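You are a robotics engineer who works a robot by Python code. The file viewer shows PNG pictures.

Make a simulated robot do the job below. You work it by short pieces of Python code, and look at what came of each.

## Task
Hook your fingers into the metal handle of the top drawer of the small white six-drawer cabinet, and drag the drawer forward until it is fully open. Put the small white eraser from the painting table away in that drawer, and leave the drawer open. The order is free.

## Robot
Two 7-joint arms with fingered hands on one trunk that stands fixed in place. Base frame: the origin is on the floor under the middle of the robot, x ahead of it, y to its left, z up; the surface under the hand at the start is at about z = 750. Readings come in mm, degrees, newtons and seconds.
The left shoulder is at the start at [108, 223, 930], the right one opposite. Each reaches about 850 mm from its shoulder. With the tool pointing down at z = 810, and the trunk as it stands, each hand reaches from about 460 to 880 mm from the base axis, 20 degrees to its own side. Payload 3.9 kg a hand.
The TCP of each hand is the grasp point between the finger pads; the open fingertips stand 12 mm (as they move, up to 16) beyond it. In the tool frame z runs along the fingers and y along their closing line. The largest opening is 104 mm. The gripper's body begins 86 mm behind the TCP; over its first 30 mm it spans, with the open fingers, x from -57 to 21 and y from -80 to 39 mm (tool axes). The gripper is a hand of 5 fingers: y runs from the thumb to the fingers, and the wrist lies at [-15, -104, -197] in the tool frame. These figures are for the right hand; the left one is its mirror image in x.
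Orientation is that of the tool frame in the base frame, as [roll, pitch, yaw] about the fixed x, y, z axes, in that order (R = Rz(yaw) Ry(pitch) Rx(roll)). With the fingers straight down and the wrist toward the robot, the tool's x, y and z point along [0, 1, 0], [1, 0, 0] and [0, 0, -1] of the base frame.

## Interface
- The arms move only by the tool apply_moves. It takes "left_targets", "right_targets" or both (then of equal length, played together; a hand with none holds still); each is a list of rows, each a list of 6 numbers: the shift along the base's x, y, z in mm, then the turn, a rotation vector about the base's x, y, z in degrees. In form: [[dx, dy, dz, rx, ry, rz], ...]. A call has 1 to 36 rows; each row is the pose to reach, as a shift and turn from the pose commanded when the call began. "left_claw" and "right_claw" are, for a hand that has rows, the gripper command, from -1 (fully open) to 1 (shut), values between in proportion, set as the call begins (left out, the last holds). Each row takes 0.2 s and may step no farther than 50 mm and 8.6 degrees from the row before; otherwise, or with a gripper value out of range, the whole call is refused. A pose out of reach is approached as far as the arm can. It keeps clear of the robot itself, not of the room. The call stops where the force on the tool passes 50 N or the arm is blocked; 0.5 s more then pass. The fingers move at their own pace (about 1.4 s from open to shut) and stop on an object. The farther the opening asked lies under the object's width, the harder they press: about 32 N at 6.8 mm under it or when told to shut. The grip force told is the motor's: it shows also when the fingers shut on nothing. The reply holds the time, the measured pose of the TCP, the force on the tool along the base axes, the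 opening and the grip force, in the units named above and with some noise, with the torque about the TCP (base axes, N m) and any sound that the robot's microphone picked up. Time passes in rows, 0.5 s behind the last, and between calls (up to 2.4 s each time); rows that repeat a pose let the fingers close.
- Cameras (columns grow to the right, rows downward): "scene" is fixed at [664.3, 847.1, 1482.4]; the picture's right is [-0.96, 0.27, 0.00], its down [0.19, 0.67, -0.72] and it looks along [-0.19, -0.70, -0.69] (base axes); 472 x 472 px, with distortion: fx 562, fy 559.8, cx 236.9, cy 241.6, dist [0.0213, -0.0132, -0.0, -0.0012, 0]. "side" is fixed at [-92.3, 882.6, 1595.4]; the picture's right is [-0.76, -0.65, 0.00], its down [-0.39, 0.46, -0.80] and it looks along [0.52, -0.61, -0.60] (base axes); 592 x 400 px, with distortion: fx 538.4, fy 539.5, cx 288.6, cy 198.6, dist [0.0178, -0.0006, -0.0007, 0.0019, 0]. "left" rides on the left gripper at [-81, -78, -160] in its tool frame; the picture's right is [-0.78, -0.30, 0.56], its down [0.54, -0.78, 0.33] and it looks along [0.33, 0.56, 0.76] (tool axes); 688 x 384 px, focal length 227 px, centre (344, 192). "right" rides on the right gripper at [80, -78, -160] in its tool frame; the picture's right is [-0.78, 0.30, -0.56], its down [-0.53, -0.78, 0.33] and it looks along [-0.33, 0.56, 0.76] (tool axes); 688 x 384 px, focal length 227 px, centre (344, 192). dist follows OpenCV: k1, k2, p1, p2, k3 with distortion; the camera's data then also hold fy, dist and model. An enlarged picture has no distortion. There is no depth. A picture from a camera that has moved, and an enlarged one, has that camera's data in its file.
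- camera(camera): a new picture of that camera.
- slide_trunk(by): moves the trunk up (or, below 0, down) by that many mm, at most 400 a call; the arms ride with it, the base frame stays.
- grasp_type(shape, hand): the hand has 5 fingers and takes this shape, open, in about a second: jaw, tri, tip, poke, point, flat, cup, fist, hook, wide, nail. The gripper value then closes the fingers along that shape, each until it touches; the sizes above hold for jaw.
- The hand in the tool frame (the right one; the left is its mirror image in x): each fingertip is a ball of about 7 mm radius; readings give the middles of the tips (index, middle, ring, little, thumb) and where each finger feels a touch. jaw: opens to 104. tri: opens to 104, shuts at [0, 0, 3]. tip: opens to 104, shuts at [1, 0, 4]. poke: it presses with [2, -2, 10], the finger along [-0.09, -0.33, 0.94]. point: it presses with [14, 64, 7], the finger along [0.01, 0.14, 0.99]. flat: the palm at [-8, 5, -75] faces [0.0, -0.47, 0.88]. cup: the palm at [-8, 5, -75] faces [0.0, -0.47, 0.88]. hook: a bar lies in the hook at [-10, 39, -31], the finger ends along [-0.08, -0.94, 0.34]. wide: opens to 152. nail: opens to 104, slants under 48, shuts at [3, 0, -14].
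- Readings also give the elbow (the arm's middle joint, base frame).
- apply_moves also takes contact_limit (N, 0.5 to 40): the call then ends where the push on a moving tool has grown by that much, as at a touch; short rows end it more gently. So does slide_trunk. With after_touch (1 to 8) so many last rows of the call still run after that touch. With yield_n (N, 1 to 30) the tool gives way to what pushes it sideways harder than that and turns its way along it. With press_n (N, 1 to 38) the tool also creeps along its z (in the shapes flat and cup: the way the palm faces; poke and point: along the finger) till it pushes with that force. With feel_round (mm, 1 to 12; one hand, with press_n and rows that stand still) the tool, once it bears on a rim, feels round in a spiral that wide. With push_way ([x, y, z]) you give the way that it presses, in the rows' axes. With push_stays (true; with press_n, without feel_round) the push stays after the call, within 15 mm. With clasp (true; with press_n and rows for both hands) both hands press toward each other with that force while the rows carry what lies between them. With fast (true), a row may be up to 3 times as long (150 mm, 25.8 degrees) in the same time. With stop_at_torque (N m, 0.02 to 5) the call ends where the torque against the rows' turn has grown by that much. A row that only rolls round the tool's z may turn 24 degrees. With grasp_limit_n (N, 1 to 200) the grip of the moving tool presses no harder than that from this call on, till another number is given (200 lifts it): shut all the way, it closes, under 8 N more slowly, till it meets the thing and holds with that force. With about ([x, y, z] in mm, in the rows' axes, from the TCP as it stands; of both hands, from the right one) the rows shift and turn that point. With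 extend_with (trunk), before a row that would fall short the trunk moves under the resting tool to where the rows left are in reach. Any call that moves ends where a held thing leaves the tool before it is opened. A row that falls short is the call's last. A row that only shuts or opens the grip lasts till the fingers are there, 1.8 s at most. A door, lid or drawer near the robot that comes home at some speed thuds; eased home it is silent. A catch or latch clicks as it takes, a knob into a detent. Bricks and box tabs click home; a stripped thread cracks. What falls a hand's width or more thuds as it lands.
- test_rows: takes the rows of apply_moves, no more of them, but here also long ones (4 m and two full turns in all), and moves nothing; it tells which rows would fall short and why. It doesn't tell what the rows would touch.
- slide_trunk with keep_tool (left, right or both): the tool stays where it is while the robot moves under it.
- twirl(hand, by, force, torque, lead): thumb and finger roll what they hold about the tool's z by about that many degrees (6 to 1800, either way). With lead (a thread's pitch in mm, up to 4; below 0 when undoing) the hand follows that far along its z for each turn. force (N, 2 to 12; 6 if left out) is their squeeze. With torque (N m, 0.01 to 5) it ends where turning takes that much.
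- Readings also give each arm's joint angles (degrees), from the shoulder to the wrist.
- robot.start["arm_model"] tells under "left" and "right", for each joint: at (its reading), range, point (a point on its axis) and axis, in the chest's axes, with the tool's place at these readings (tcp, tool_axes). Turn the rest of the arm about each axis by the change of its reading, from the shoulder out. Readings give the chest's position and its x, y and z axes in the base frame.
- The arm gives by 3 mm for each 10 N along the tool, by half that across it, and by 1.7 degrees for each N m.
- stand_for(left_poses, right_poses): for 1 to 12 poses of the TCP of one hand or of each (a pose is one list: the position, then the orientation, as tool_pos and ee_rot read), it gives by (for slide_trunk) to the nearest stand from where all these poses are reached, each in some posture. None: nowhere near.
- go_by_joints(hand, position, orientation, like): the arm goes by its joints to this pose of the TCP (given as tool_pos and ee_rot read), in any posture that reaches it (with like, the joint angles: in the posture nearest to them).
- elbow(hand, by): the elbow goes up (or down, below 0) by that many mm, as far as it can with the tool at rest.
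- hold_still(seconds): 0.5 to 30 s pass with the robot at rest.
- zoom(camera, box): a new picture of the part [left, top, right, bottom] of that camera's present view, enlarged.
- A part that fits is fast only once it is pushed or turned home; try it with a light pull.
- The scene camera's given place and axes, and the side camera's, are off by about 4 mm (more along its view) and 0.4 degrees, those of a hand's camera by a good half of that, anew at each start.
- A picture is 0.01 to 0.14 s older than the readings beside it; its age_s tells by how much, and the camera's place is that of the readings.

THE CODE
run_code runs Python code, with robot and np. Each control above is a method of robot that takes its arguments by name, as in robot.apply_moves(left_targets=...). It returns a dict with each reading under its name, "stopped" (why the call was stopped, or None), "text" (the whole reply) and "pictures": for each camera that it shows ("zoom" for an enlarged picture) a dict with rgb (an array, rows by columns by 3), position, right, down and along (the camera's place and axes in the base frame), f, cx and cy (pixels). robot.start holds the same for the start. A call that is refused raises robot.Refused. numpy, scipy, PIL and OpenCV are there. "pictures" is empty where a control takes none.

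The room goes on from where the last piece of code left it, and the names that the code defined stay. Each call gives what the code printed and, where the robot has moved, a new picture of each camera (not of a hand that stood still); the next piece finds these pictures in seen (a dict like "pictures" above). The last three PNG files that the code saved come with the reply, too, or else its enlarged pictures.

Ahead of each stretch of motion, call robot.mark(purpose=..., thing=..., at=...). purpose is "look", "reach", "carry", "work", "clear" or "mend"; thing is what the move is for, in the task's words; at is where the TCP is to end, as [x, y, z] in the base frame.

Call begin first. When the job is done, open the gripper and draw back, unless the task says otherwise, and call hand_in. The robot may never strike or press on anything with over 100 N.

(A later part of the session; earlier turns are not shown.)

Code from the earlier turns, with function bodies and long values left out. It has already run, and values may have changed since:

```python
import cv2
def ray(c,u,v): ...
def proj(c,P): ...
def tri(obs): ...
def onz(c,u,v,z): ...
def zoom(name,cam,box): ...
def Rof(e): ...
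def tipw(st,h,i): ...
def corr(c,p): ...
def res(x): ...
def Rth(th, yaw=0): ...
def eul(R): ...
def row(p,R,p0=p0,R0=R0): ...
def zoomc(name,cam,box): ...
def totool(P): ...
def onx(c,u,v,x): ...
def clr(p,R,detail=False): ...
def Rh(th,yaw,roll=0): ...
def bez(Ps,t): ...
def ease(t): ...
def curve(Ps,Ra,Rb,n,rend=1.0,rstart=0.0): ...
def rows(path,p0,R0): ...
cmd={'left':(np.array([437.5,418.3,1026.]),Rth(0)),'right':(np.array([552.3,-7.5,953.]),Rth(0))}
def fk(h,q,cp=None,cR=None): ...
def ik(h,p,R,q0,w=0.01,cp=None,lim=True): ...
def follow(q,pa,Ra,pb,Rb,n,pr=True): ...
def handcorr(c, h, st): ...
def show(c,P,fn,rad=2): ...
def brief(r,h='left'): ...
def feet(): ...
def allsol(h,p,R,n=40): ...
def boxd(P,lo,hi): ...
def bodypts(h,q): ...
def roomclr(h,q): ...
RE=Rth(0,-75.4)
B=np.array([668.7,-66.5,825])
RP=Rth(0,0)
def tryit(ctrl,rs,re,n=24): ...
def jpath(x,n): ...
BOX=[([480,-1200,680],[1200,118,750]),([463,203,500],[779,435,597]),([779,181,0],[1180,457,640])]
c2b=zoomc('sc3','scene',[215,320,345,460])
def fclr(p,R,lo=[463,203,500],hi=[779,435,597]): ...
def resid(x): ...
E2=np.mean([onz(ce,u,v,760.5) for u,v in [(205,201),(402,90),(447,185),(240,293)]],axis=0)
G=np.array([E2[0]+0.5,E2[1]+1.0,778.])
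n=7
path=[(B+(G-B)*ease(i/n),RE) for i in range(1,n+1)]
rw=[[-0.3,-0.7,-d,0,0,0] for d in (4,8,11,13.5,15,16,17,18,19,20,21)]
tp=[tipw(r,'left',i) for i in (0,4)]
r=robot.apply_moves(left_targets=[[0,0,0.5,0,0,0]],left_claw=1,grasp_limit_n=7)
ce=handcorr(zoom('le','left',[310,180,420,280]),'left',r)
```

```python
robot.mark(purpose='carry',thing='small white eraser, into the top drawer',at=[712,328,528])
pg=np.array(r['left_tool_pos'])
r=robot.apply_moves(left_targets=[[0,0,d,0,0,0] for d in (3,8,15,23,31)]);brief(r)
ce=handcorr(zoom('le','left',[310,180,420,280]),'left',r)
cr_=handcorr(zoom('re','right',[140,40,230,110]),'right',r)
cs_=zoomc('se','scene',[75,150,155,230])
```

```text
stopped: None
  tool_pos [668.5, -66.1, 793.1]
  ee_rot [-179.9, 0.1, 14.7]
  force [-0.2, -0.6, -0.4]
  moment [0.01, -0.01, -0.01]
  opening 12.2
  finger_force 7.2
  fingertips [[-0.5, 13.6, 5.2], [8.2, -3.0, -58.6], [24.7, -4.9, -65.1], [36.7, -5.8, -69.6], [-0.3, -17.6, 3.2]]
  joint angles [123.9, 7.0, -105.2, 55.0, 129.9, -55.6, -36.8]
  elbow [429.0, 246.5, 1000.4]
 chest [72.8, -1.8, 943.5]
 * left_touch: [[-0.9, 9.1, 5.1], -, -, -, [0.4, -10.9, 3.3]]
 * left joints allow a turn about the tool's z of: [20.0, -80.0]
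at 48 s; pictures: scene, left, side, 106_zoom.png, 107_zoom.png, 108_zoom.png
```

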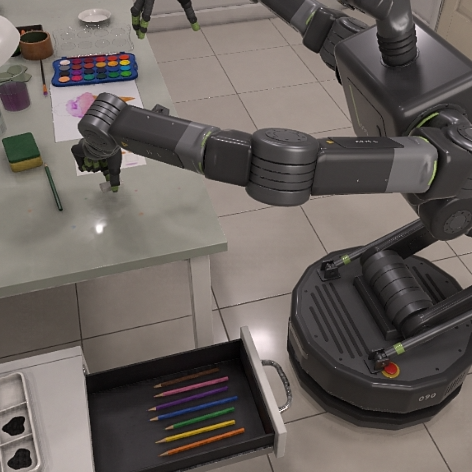

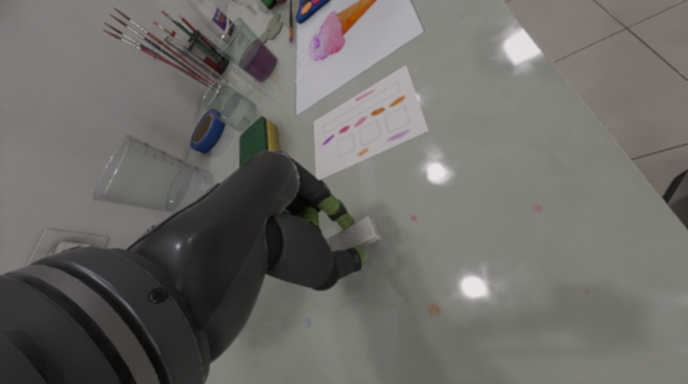

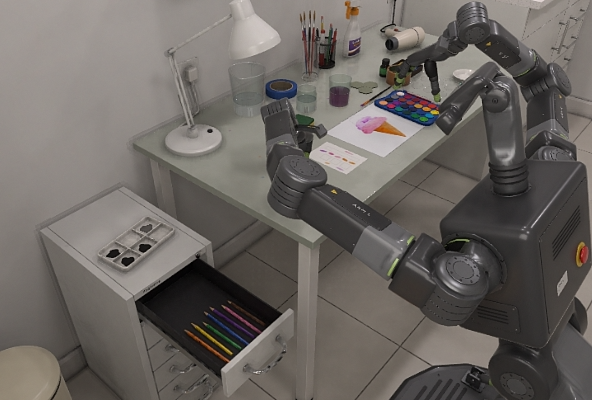

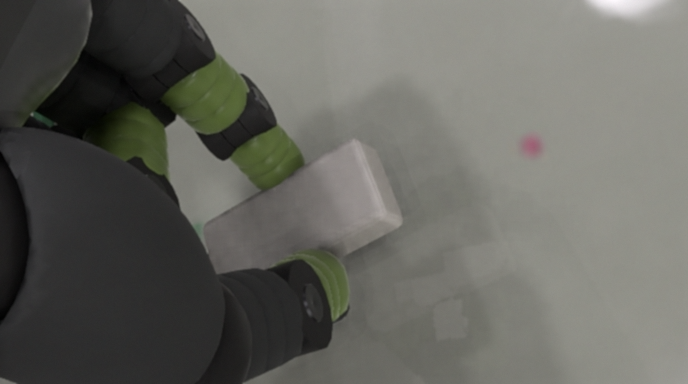

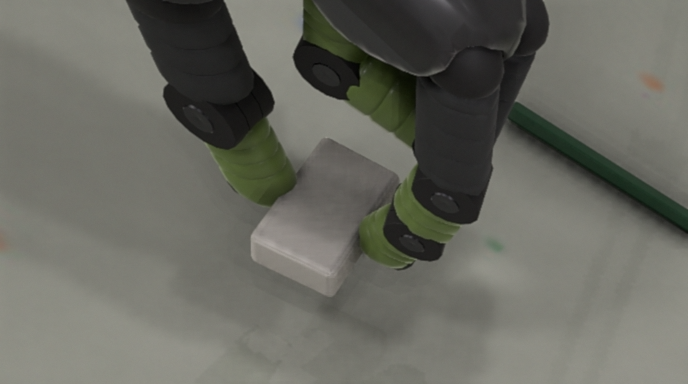

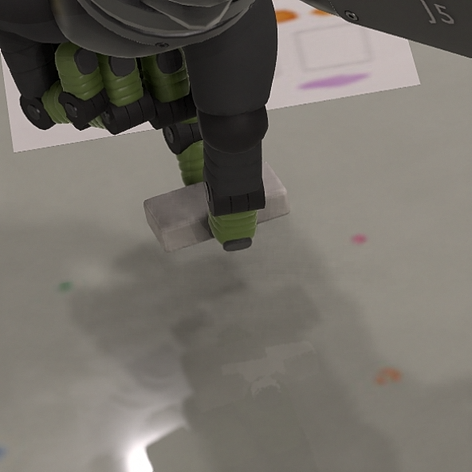

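```python
cmd['left']=(np.array([668.8,-65.5,793.]),RE)
T=np.array([709.,330,548])
path=curve([cmd['left'][0],[668,40,850],[672,330,900],[706,332,730],T],RE,RP,26,rend=0.68)
q2=np.array(r['left_joint angles'])
FT=np.array([(-1,14,5),(-1,30,-10),(-3,45,-38),(9,45,-42),(28,38,-44),(50,28,-54),(0,-18,3),(0,-30,-20),(22,0,10),(-22,0,10)])
for p,R in path:
    q2,e=ik('left',p,R,q2);W=p+FT@R.T
    print(p.round(0),eul(R)[2].round(0),q2.round(0),roomclr('left',q2)[0],[round(float(boxd(W,*b).min()-9)) for b in (BOX[0],([779,181,0],[1180,457,619]))])
rw=rows(path,*cmd['left'])
print(robot.test_rows(left_targets=rw+[row(T-[0,0,24],RP,*cmd['left'])])['text'])
```

```text
[669. -58. 797.] 16.0 [ 124.    8. -106.   55.  130.  -55.  -36.] 32 [28, 292]
[669. -48. 802.] 19.0 [ 126.   10. -107.   58.  129.  -54.  -33.] 37 [33, 286]
[669. -34. 807.] 22.0 [ 127.   12. -108.   61.  128.  -52.  -28.] 42 [38, 278]
[669. -17. 814.] 26.0 [ 130.   15. -110.   65.  127.  -50.  -23.] 49 [45, 270]
[669.   3. 820.] 31.0 [ 132.   18. -113.   69.  126.  -48.  -18.] 55 [51, 260]
[669.  26. 826.] 36.0 [ 135.   21. -115.   73.  124.  -46.  -12.] 61 [57, 251]
[670.  51. 831.] 42.0 [ 138.   23. -118.   76.  122.  -45.   -6.] 66 [62, 241]
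[671.  79. 835.] 47.0 [ 141.   26. -122.   79.  120.  -43.    0.] 70 [66, 233]
[672. 108. 838.] 53.0 [ 144.   29. -125.   82.  118.  -42.    6.] 73 [69, 226]
[674. 138. 838.] 59.0 [ 146.   31. -129.   84.  116.  -41.   11.] 73 [69, 221]
[676. 170. 835.] 65.0 [ 148.   33. -132.   85.  114.  -40.   16.] 78 [73, 218]
[678. 201. 829.] 70.0 [ 150.   35. -136.   86.  111.  -39.   21.] 90 [84, 211]
[681. 231. 817.] 75.0 [ 150.   37. -139.   87.  109.  -38.   25.] 108 [99, 201]
[685. 258. 801.] 80.0 [ 150.   38. -142.   86.  106.  -36.   29.] 128 [117, 185]
[689. 282. 779.] 84.0 [ 149.   38. -145.   86.  103.  -34.   33.] 145 [134, 164]
[693. 299. 753.] 87.0 [ 147.   39. -147.   85.  100.  -32.   38.] 160 [150, 139]
[696. 312. 726.] 89.0 [ 143.   39. -147.   84.   95.  -30.   43.] 147 [163, 114]
[700. 320. 698.] 90.0 [ 139.   39. -147.   82.   91.  -28.   45.] 132 [171, 90]
[702. 325. 671.] 90.0 [ 135.   39. -147.   80.   89.  -25.   47.] 120 [177, 69]
[704. 328. 645.] 90.0 [ 132.   38. -147.   78.   87.  -23.   49.] 110 [184, 49]
[706. 329. 622.] 90.0 [ 128.   38. -147.   76.   84.  -21.   51.] 104 [192, 36]
[707. 330. 601.] 90.0 [ 125.   37. -147.   74.   82.  -19.   53.] 101 [201, 24]
[708. 330. 583.] 90.0 [ 123.   36. -147.   72.   80.  -17.   55.] 101 [208, 17]
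[709. 330. 568.] 90.0 [ 120.   35. -147.   71.   79.  -16.   57.] 101 [213, 16]
[709. 330. 556.] 90.0 [ 119.   35. -146.   69.   77.  -15.   58.] 101 [217, 16]
[709. 330. 548.] 90.0 [ 117.   34. -146.   68.   76.  -15.   59.] 101 [220, 16]
max step 32.4 5.9
every row is in reach
left fingertips at the last pose, as now bent (base frame): [[721.0, 329.0, 519.0], [705.0, 338.0, 583.0], [702.0, 355.0, 589.0], [702.0, 367.0, 594.0], [691.0, 330.0, 521.0]]
at 48 s; pictures: scene, side
```

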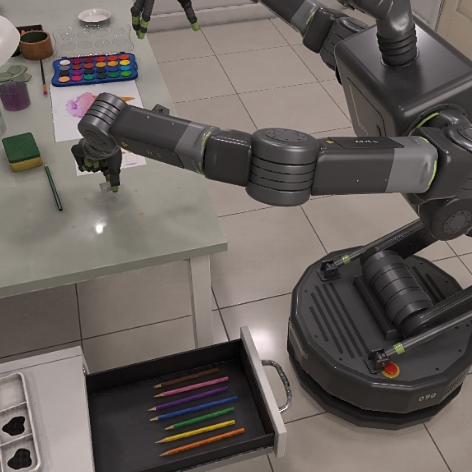

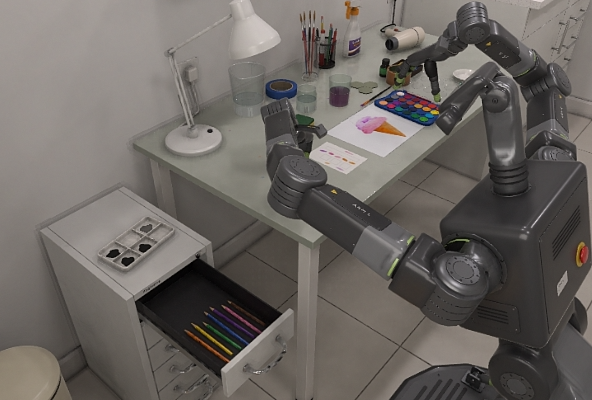

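```python
r=robot.apply_moves(left_targets=rw);brief(r)
cmd['left']=(T,RP)
ce=handcorr(zoom('le','left',[260,130,500,320]),'left',r)
cs_=zoomc('se','scene',[70,330,210,470])
cd_=zoomc('sd','side',[130,230,270,350])
```

```text
stopped: None
  tool_pos [707.2, 330.7, 550.8]
  ee_rot [-179.9, 0.0, 90.0]
  force [0.1, -0.4, -0.2]
  moment [-0.03, 0.02, -0.02]
  opening 12.3
  finger_force 7.3
  fingertips [[-0.5, 13.6, 5.2], [8.8, -2.4, -58.0], [25.3, -4.6, -64.4], [36.9, -5.3, -69.5], [-1.5, -17.0, 3.0]]
  joint angles [107.2, 43.3, -120.8, 70.1, 67.5, -27.8, 49.4]
  elbow [356.4, 434.1, 905.9]
 chest [74.6, -0.2, 941.6]
 * left_touch: [[-1.5, 8.5, 4.8], -, -, -, [-1.4, -11.1, 3.4]]
 * left joints allow a turn about the tool's z of: [0.0, -100.0]
at 53 s; pictures: scene, left, side, 113_zoom.png, 114_zoom.png, 115_zoom.png
```

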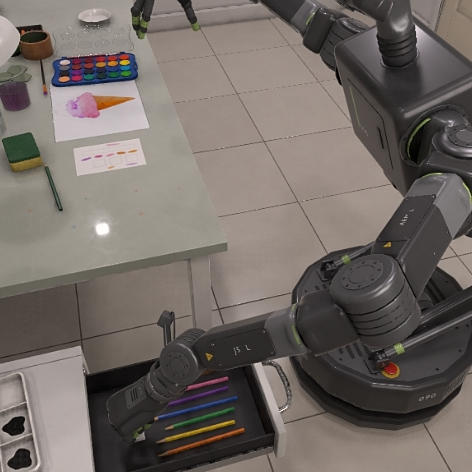

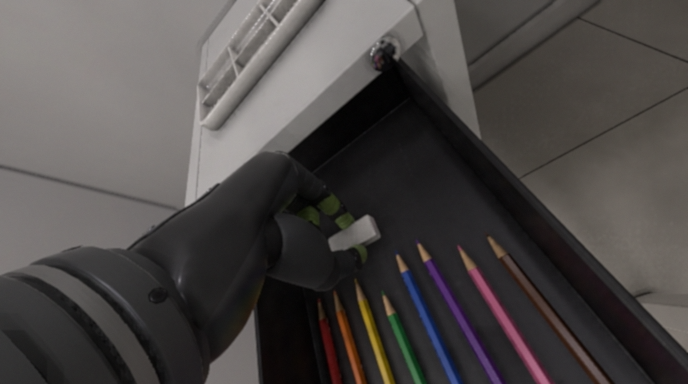

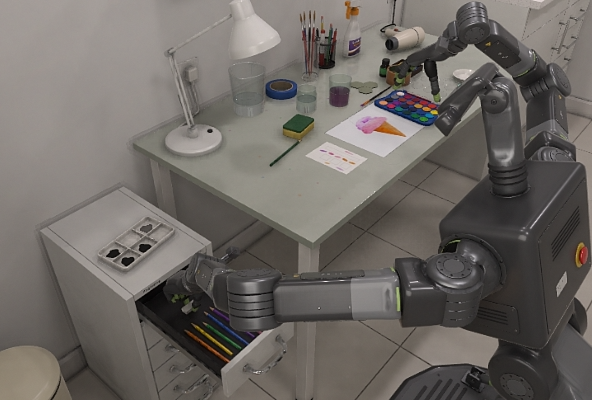

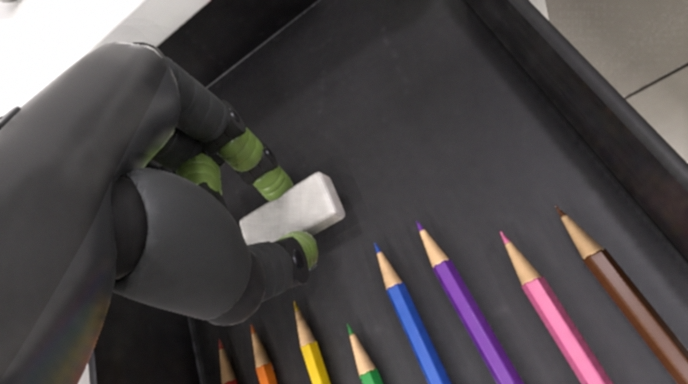

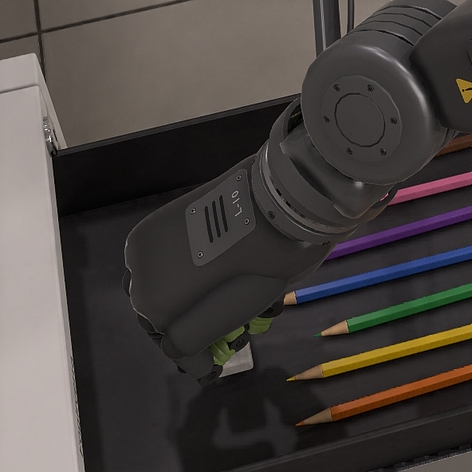

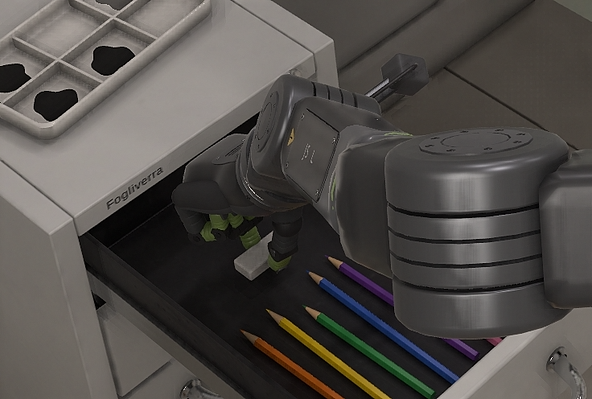

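```python
rw=[[min(4,d*0.4),0,-d,0,0,0] for d in (5,10,14,17,18.5,20,21,22,23,24,25,26,27,28)]
r=robot.apply_moves(left_targets=rw,contact_limit=2);brief(r)
ce=handcorr(zoom('le','left',[280,150,460,300]),'left',r)
cd_=zoomc('sd','side',[150,270,240,340])
```

```text
stopped: stopped in row 9 (left hand): the force on the tool changed by as much as was asked; the commanded pose now lies on the row's line, as far along as the tool got
  tool_pos [711.9, 331.4, 528.0]
  ee_rot [-179.9, -0.1, 90.0]
  force [-0.4, -0.3, 1.5]
  moment [0.01, -0.04, 0.02]
  opening 12.3
  finger_force 6.8
  fingertips [[-0.5, 13.6, 5.2], [8.8, -2.4, -58.0], [25.3, -4.6, -64.4], [36.9, -5.3, -69.5], [-1.5, -17.0, 3.0]]
  joint angles [103.9, 41.4, -120.1, 65.9, 68.0, -25.6, 48.3]
  elbow [362.5, 426.2, 887.8]
 chest [74.4, -0.3, 941.6]
 * left_touch: [[-0.6, 9.9, 6.0], -, -, -, [-1.3, -10.7, 3.5]]
 * left joints allow a turn about the tool's z of: [0.0, -90.0]
 * stopped in row 9 (left hand): the force on the tool changed by as much as was asked; the commanded pose now lies on the row's line, as far along as the tool got
at 56 s; pictures: scene, left, side, 118_zoom.png, 119_zoom.png
```

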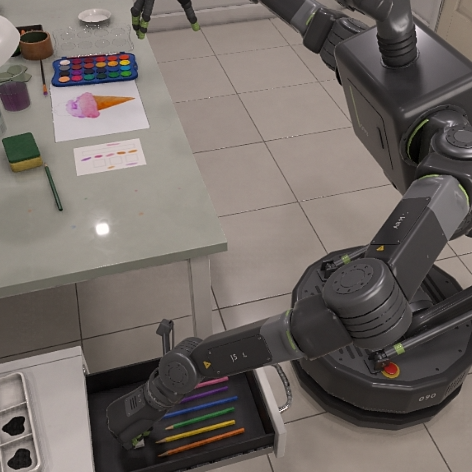

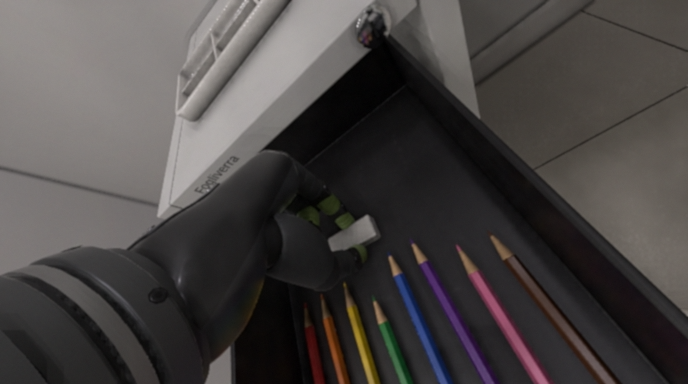

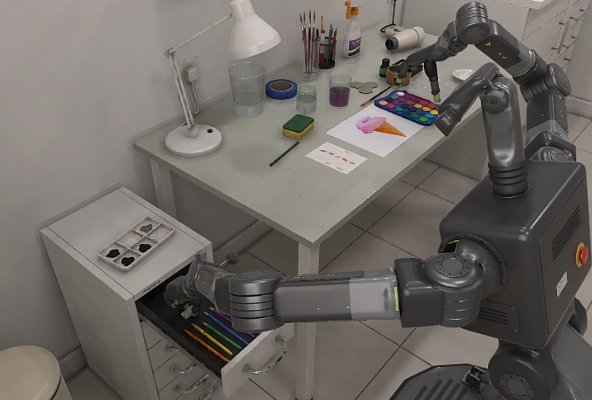

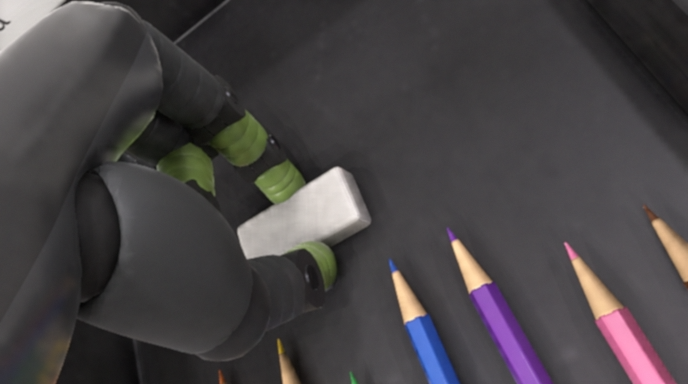

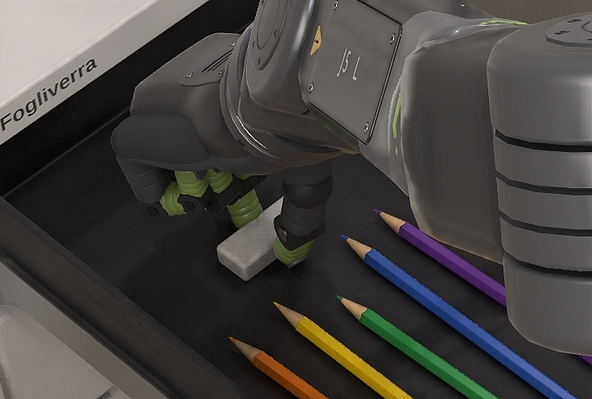

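```python
robot.mark(purpose='clear',thing='small white eraser and top drawer',at=[600,355,800])
r=robot.apply_moves(left_targets=[[0,0,0.6,0,0,0]],left_claw=0.33);brief(r)
if r['left_opening']>28:
    p=np.array(r['left_tool_pos'])
    rw=[[0,0,4,0,0,0],[0,0,12,0,0,0],[-1,0,26,0,0,0],[-3,0,46,0,0,0],[-7,1,72,0,0,0],[-14,2,102,0,0,0],[-24,4,132,0,0,0]]
    r=robot.apply_moves(left_targets=rw);brief(r)
    if r['stopped'] is None:
        rw=[[-8,2,16,0,0,0],[-21,5,40,0,0,0],[-37,9,68,0,0,0],[-54,13,94,0,0,0],[-69,17,116,0,0,0],[-81,19,131,0,0,0],[-88,20,140,0,0,0]]
        r=robot.apply_moves(left_targets=rw,left_claw=-1);brief(r)
cs_=zoomc('se','scene',[60,240,310,472])
cd_=zoomc('sd','side',[110,230,330,400])
```

```text
stopped: None
  tool_pos [709.9, 330.7, 528.8]
  ee_rot [-179.9, -0.1, 90.0]
  force [-0.3, -1.2, -0.2]
  moment [0.0, -0.01, 0.0]
  opening 34.0
  finger_force 0.1
  fingertips [[-0.7, 24.7, 3.8], [9.2, -4.4, -48.0], [24.7, -7.1, -55.0], [37.3, -8.0, -62.7], [0.3, -26.1, 3.0]]
  joint angles [104.0, 41.6, -120.0, 66.4, 67.5, -25.8, 48.8]
  elbow [362.8, 427.4, 887.9]
 chest [74.6, -0.2, 941.6]
 * left joints allow a turn about the tool's z of: [0.0, -90.0]
stopped: None
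  tool_pos [686.6, 332.3, 662.3]
  ee_rot [-180.0, -0.1, 90.0]
  force [0.6, 0.4, -0.3]
  moment [-0.02, 0.0, 0.01]
  opening 34.0
  finger_force 0.0
  fingertips [[-0.7, 24.7, 3.8], [9.2, -4.4, -48.0], [24.7, -7.1, -55.0], [37.3, -8.0, -62.7], [0.3, -26.1, 3.0]]
  joint angles [122.3, 52.1, -119.7, 85.2, 71.8, -40.4, 46.0]
  elbow [321.4, 471.1, 960.6]
 chest [75.7, -0.2, 940.3]
 * left joints allow a turn about the tool's z of: [80.0, -120.0]
stopped: None
  tool_pos [599.4, 353.7, 801.7]
  ee_rot [-179.9, -0.1, 90.0]
  force [0.3, -0.3, -0.2]
  moment [-0.04, -0.01, -0.04]
  opening 98.7
  finger_force 0.0
  fingertips [[-0.3, 59.1, 2.0], [9.0, -3.9, -47.6], [24.7, -7.1, -55.0], [37.3, -8.0, -62.7], [0.9, -58.6, 3.0]]
  joint angles [139.1, 68.3, -113.7, 104.3, 78.3, -61.0, 39.6]
  elbow [230.2, 520.4, 995.7]
 chest [71.1, -0.4, 946.3]
 * left joints allow a turn about the tool's z of: [130.0, -160.0]
at 62 s; pictures: scene, left, side, 124_zoom.png, 125_zoom.png
```

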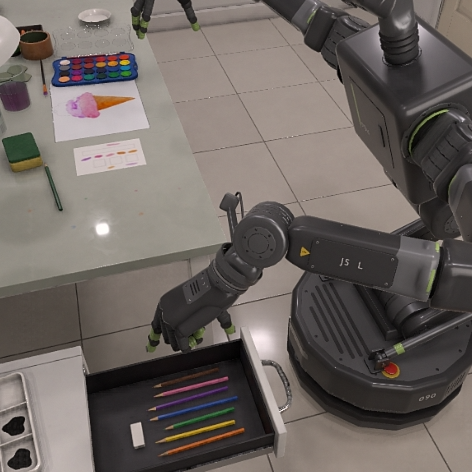

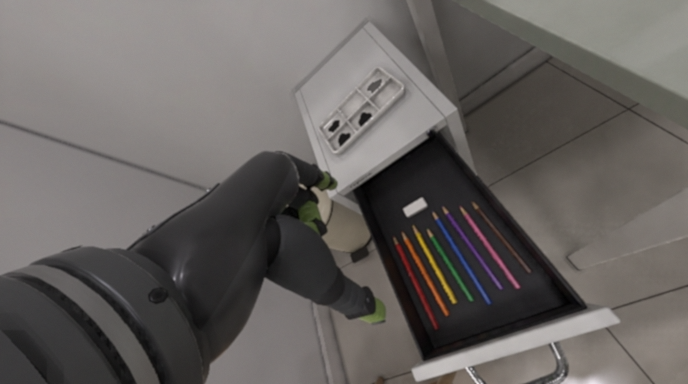

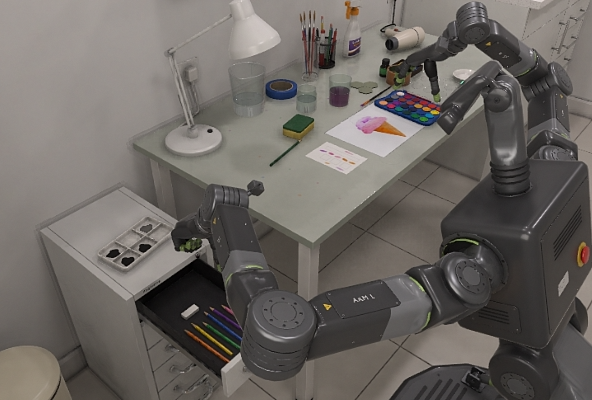

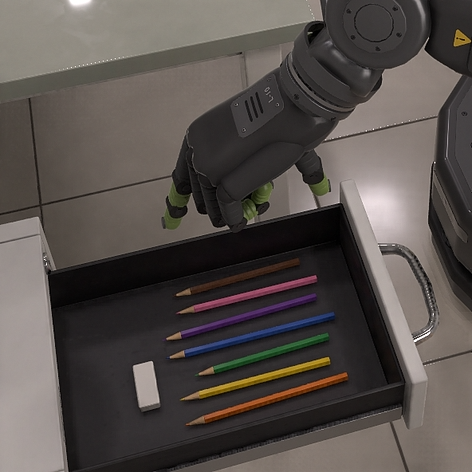

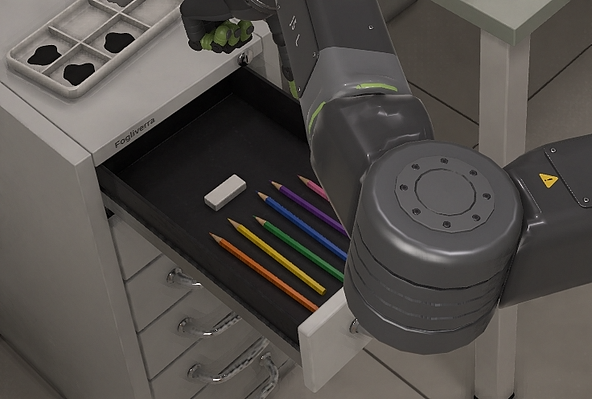

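```python
cf=zoomc('sc3','scene',[215,320,345,460])
print('front corners now',onz(cf,257,376,596),onz(cf,128,21,596))
a=c2b['rgb'].astype(np.float32).mean(2)[340:470,120:280];b=cf['rgb'].astype(np.float32).mean(2)[340:470,120:280]
print('shift of the drawer front in px (2 px per mm)',cv2.phaseCorrelate(a,b))
```

```text
front corners now [464.9  433.06 596.  ] [464.13 205.62 596.  ]
shift of the drawer front in px (2 px per mm) ((-0.04531145655828084, 0.5233455105683191), 0.9627477426882144)
at 62 s; pictures: 127_zoom.png
```

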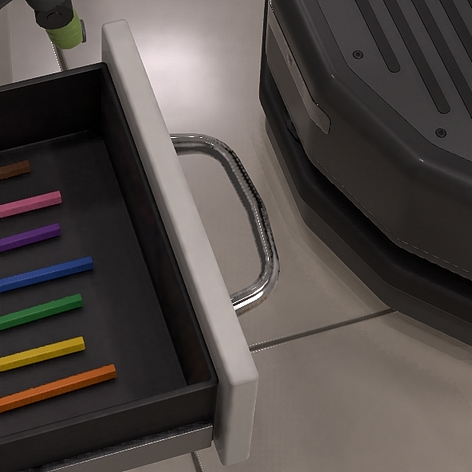

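Request:
hand_in()

```text
Handed in.
```

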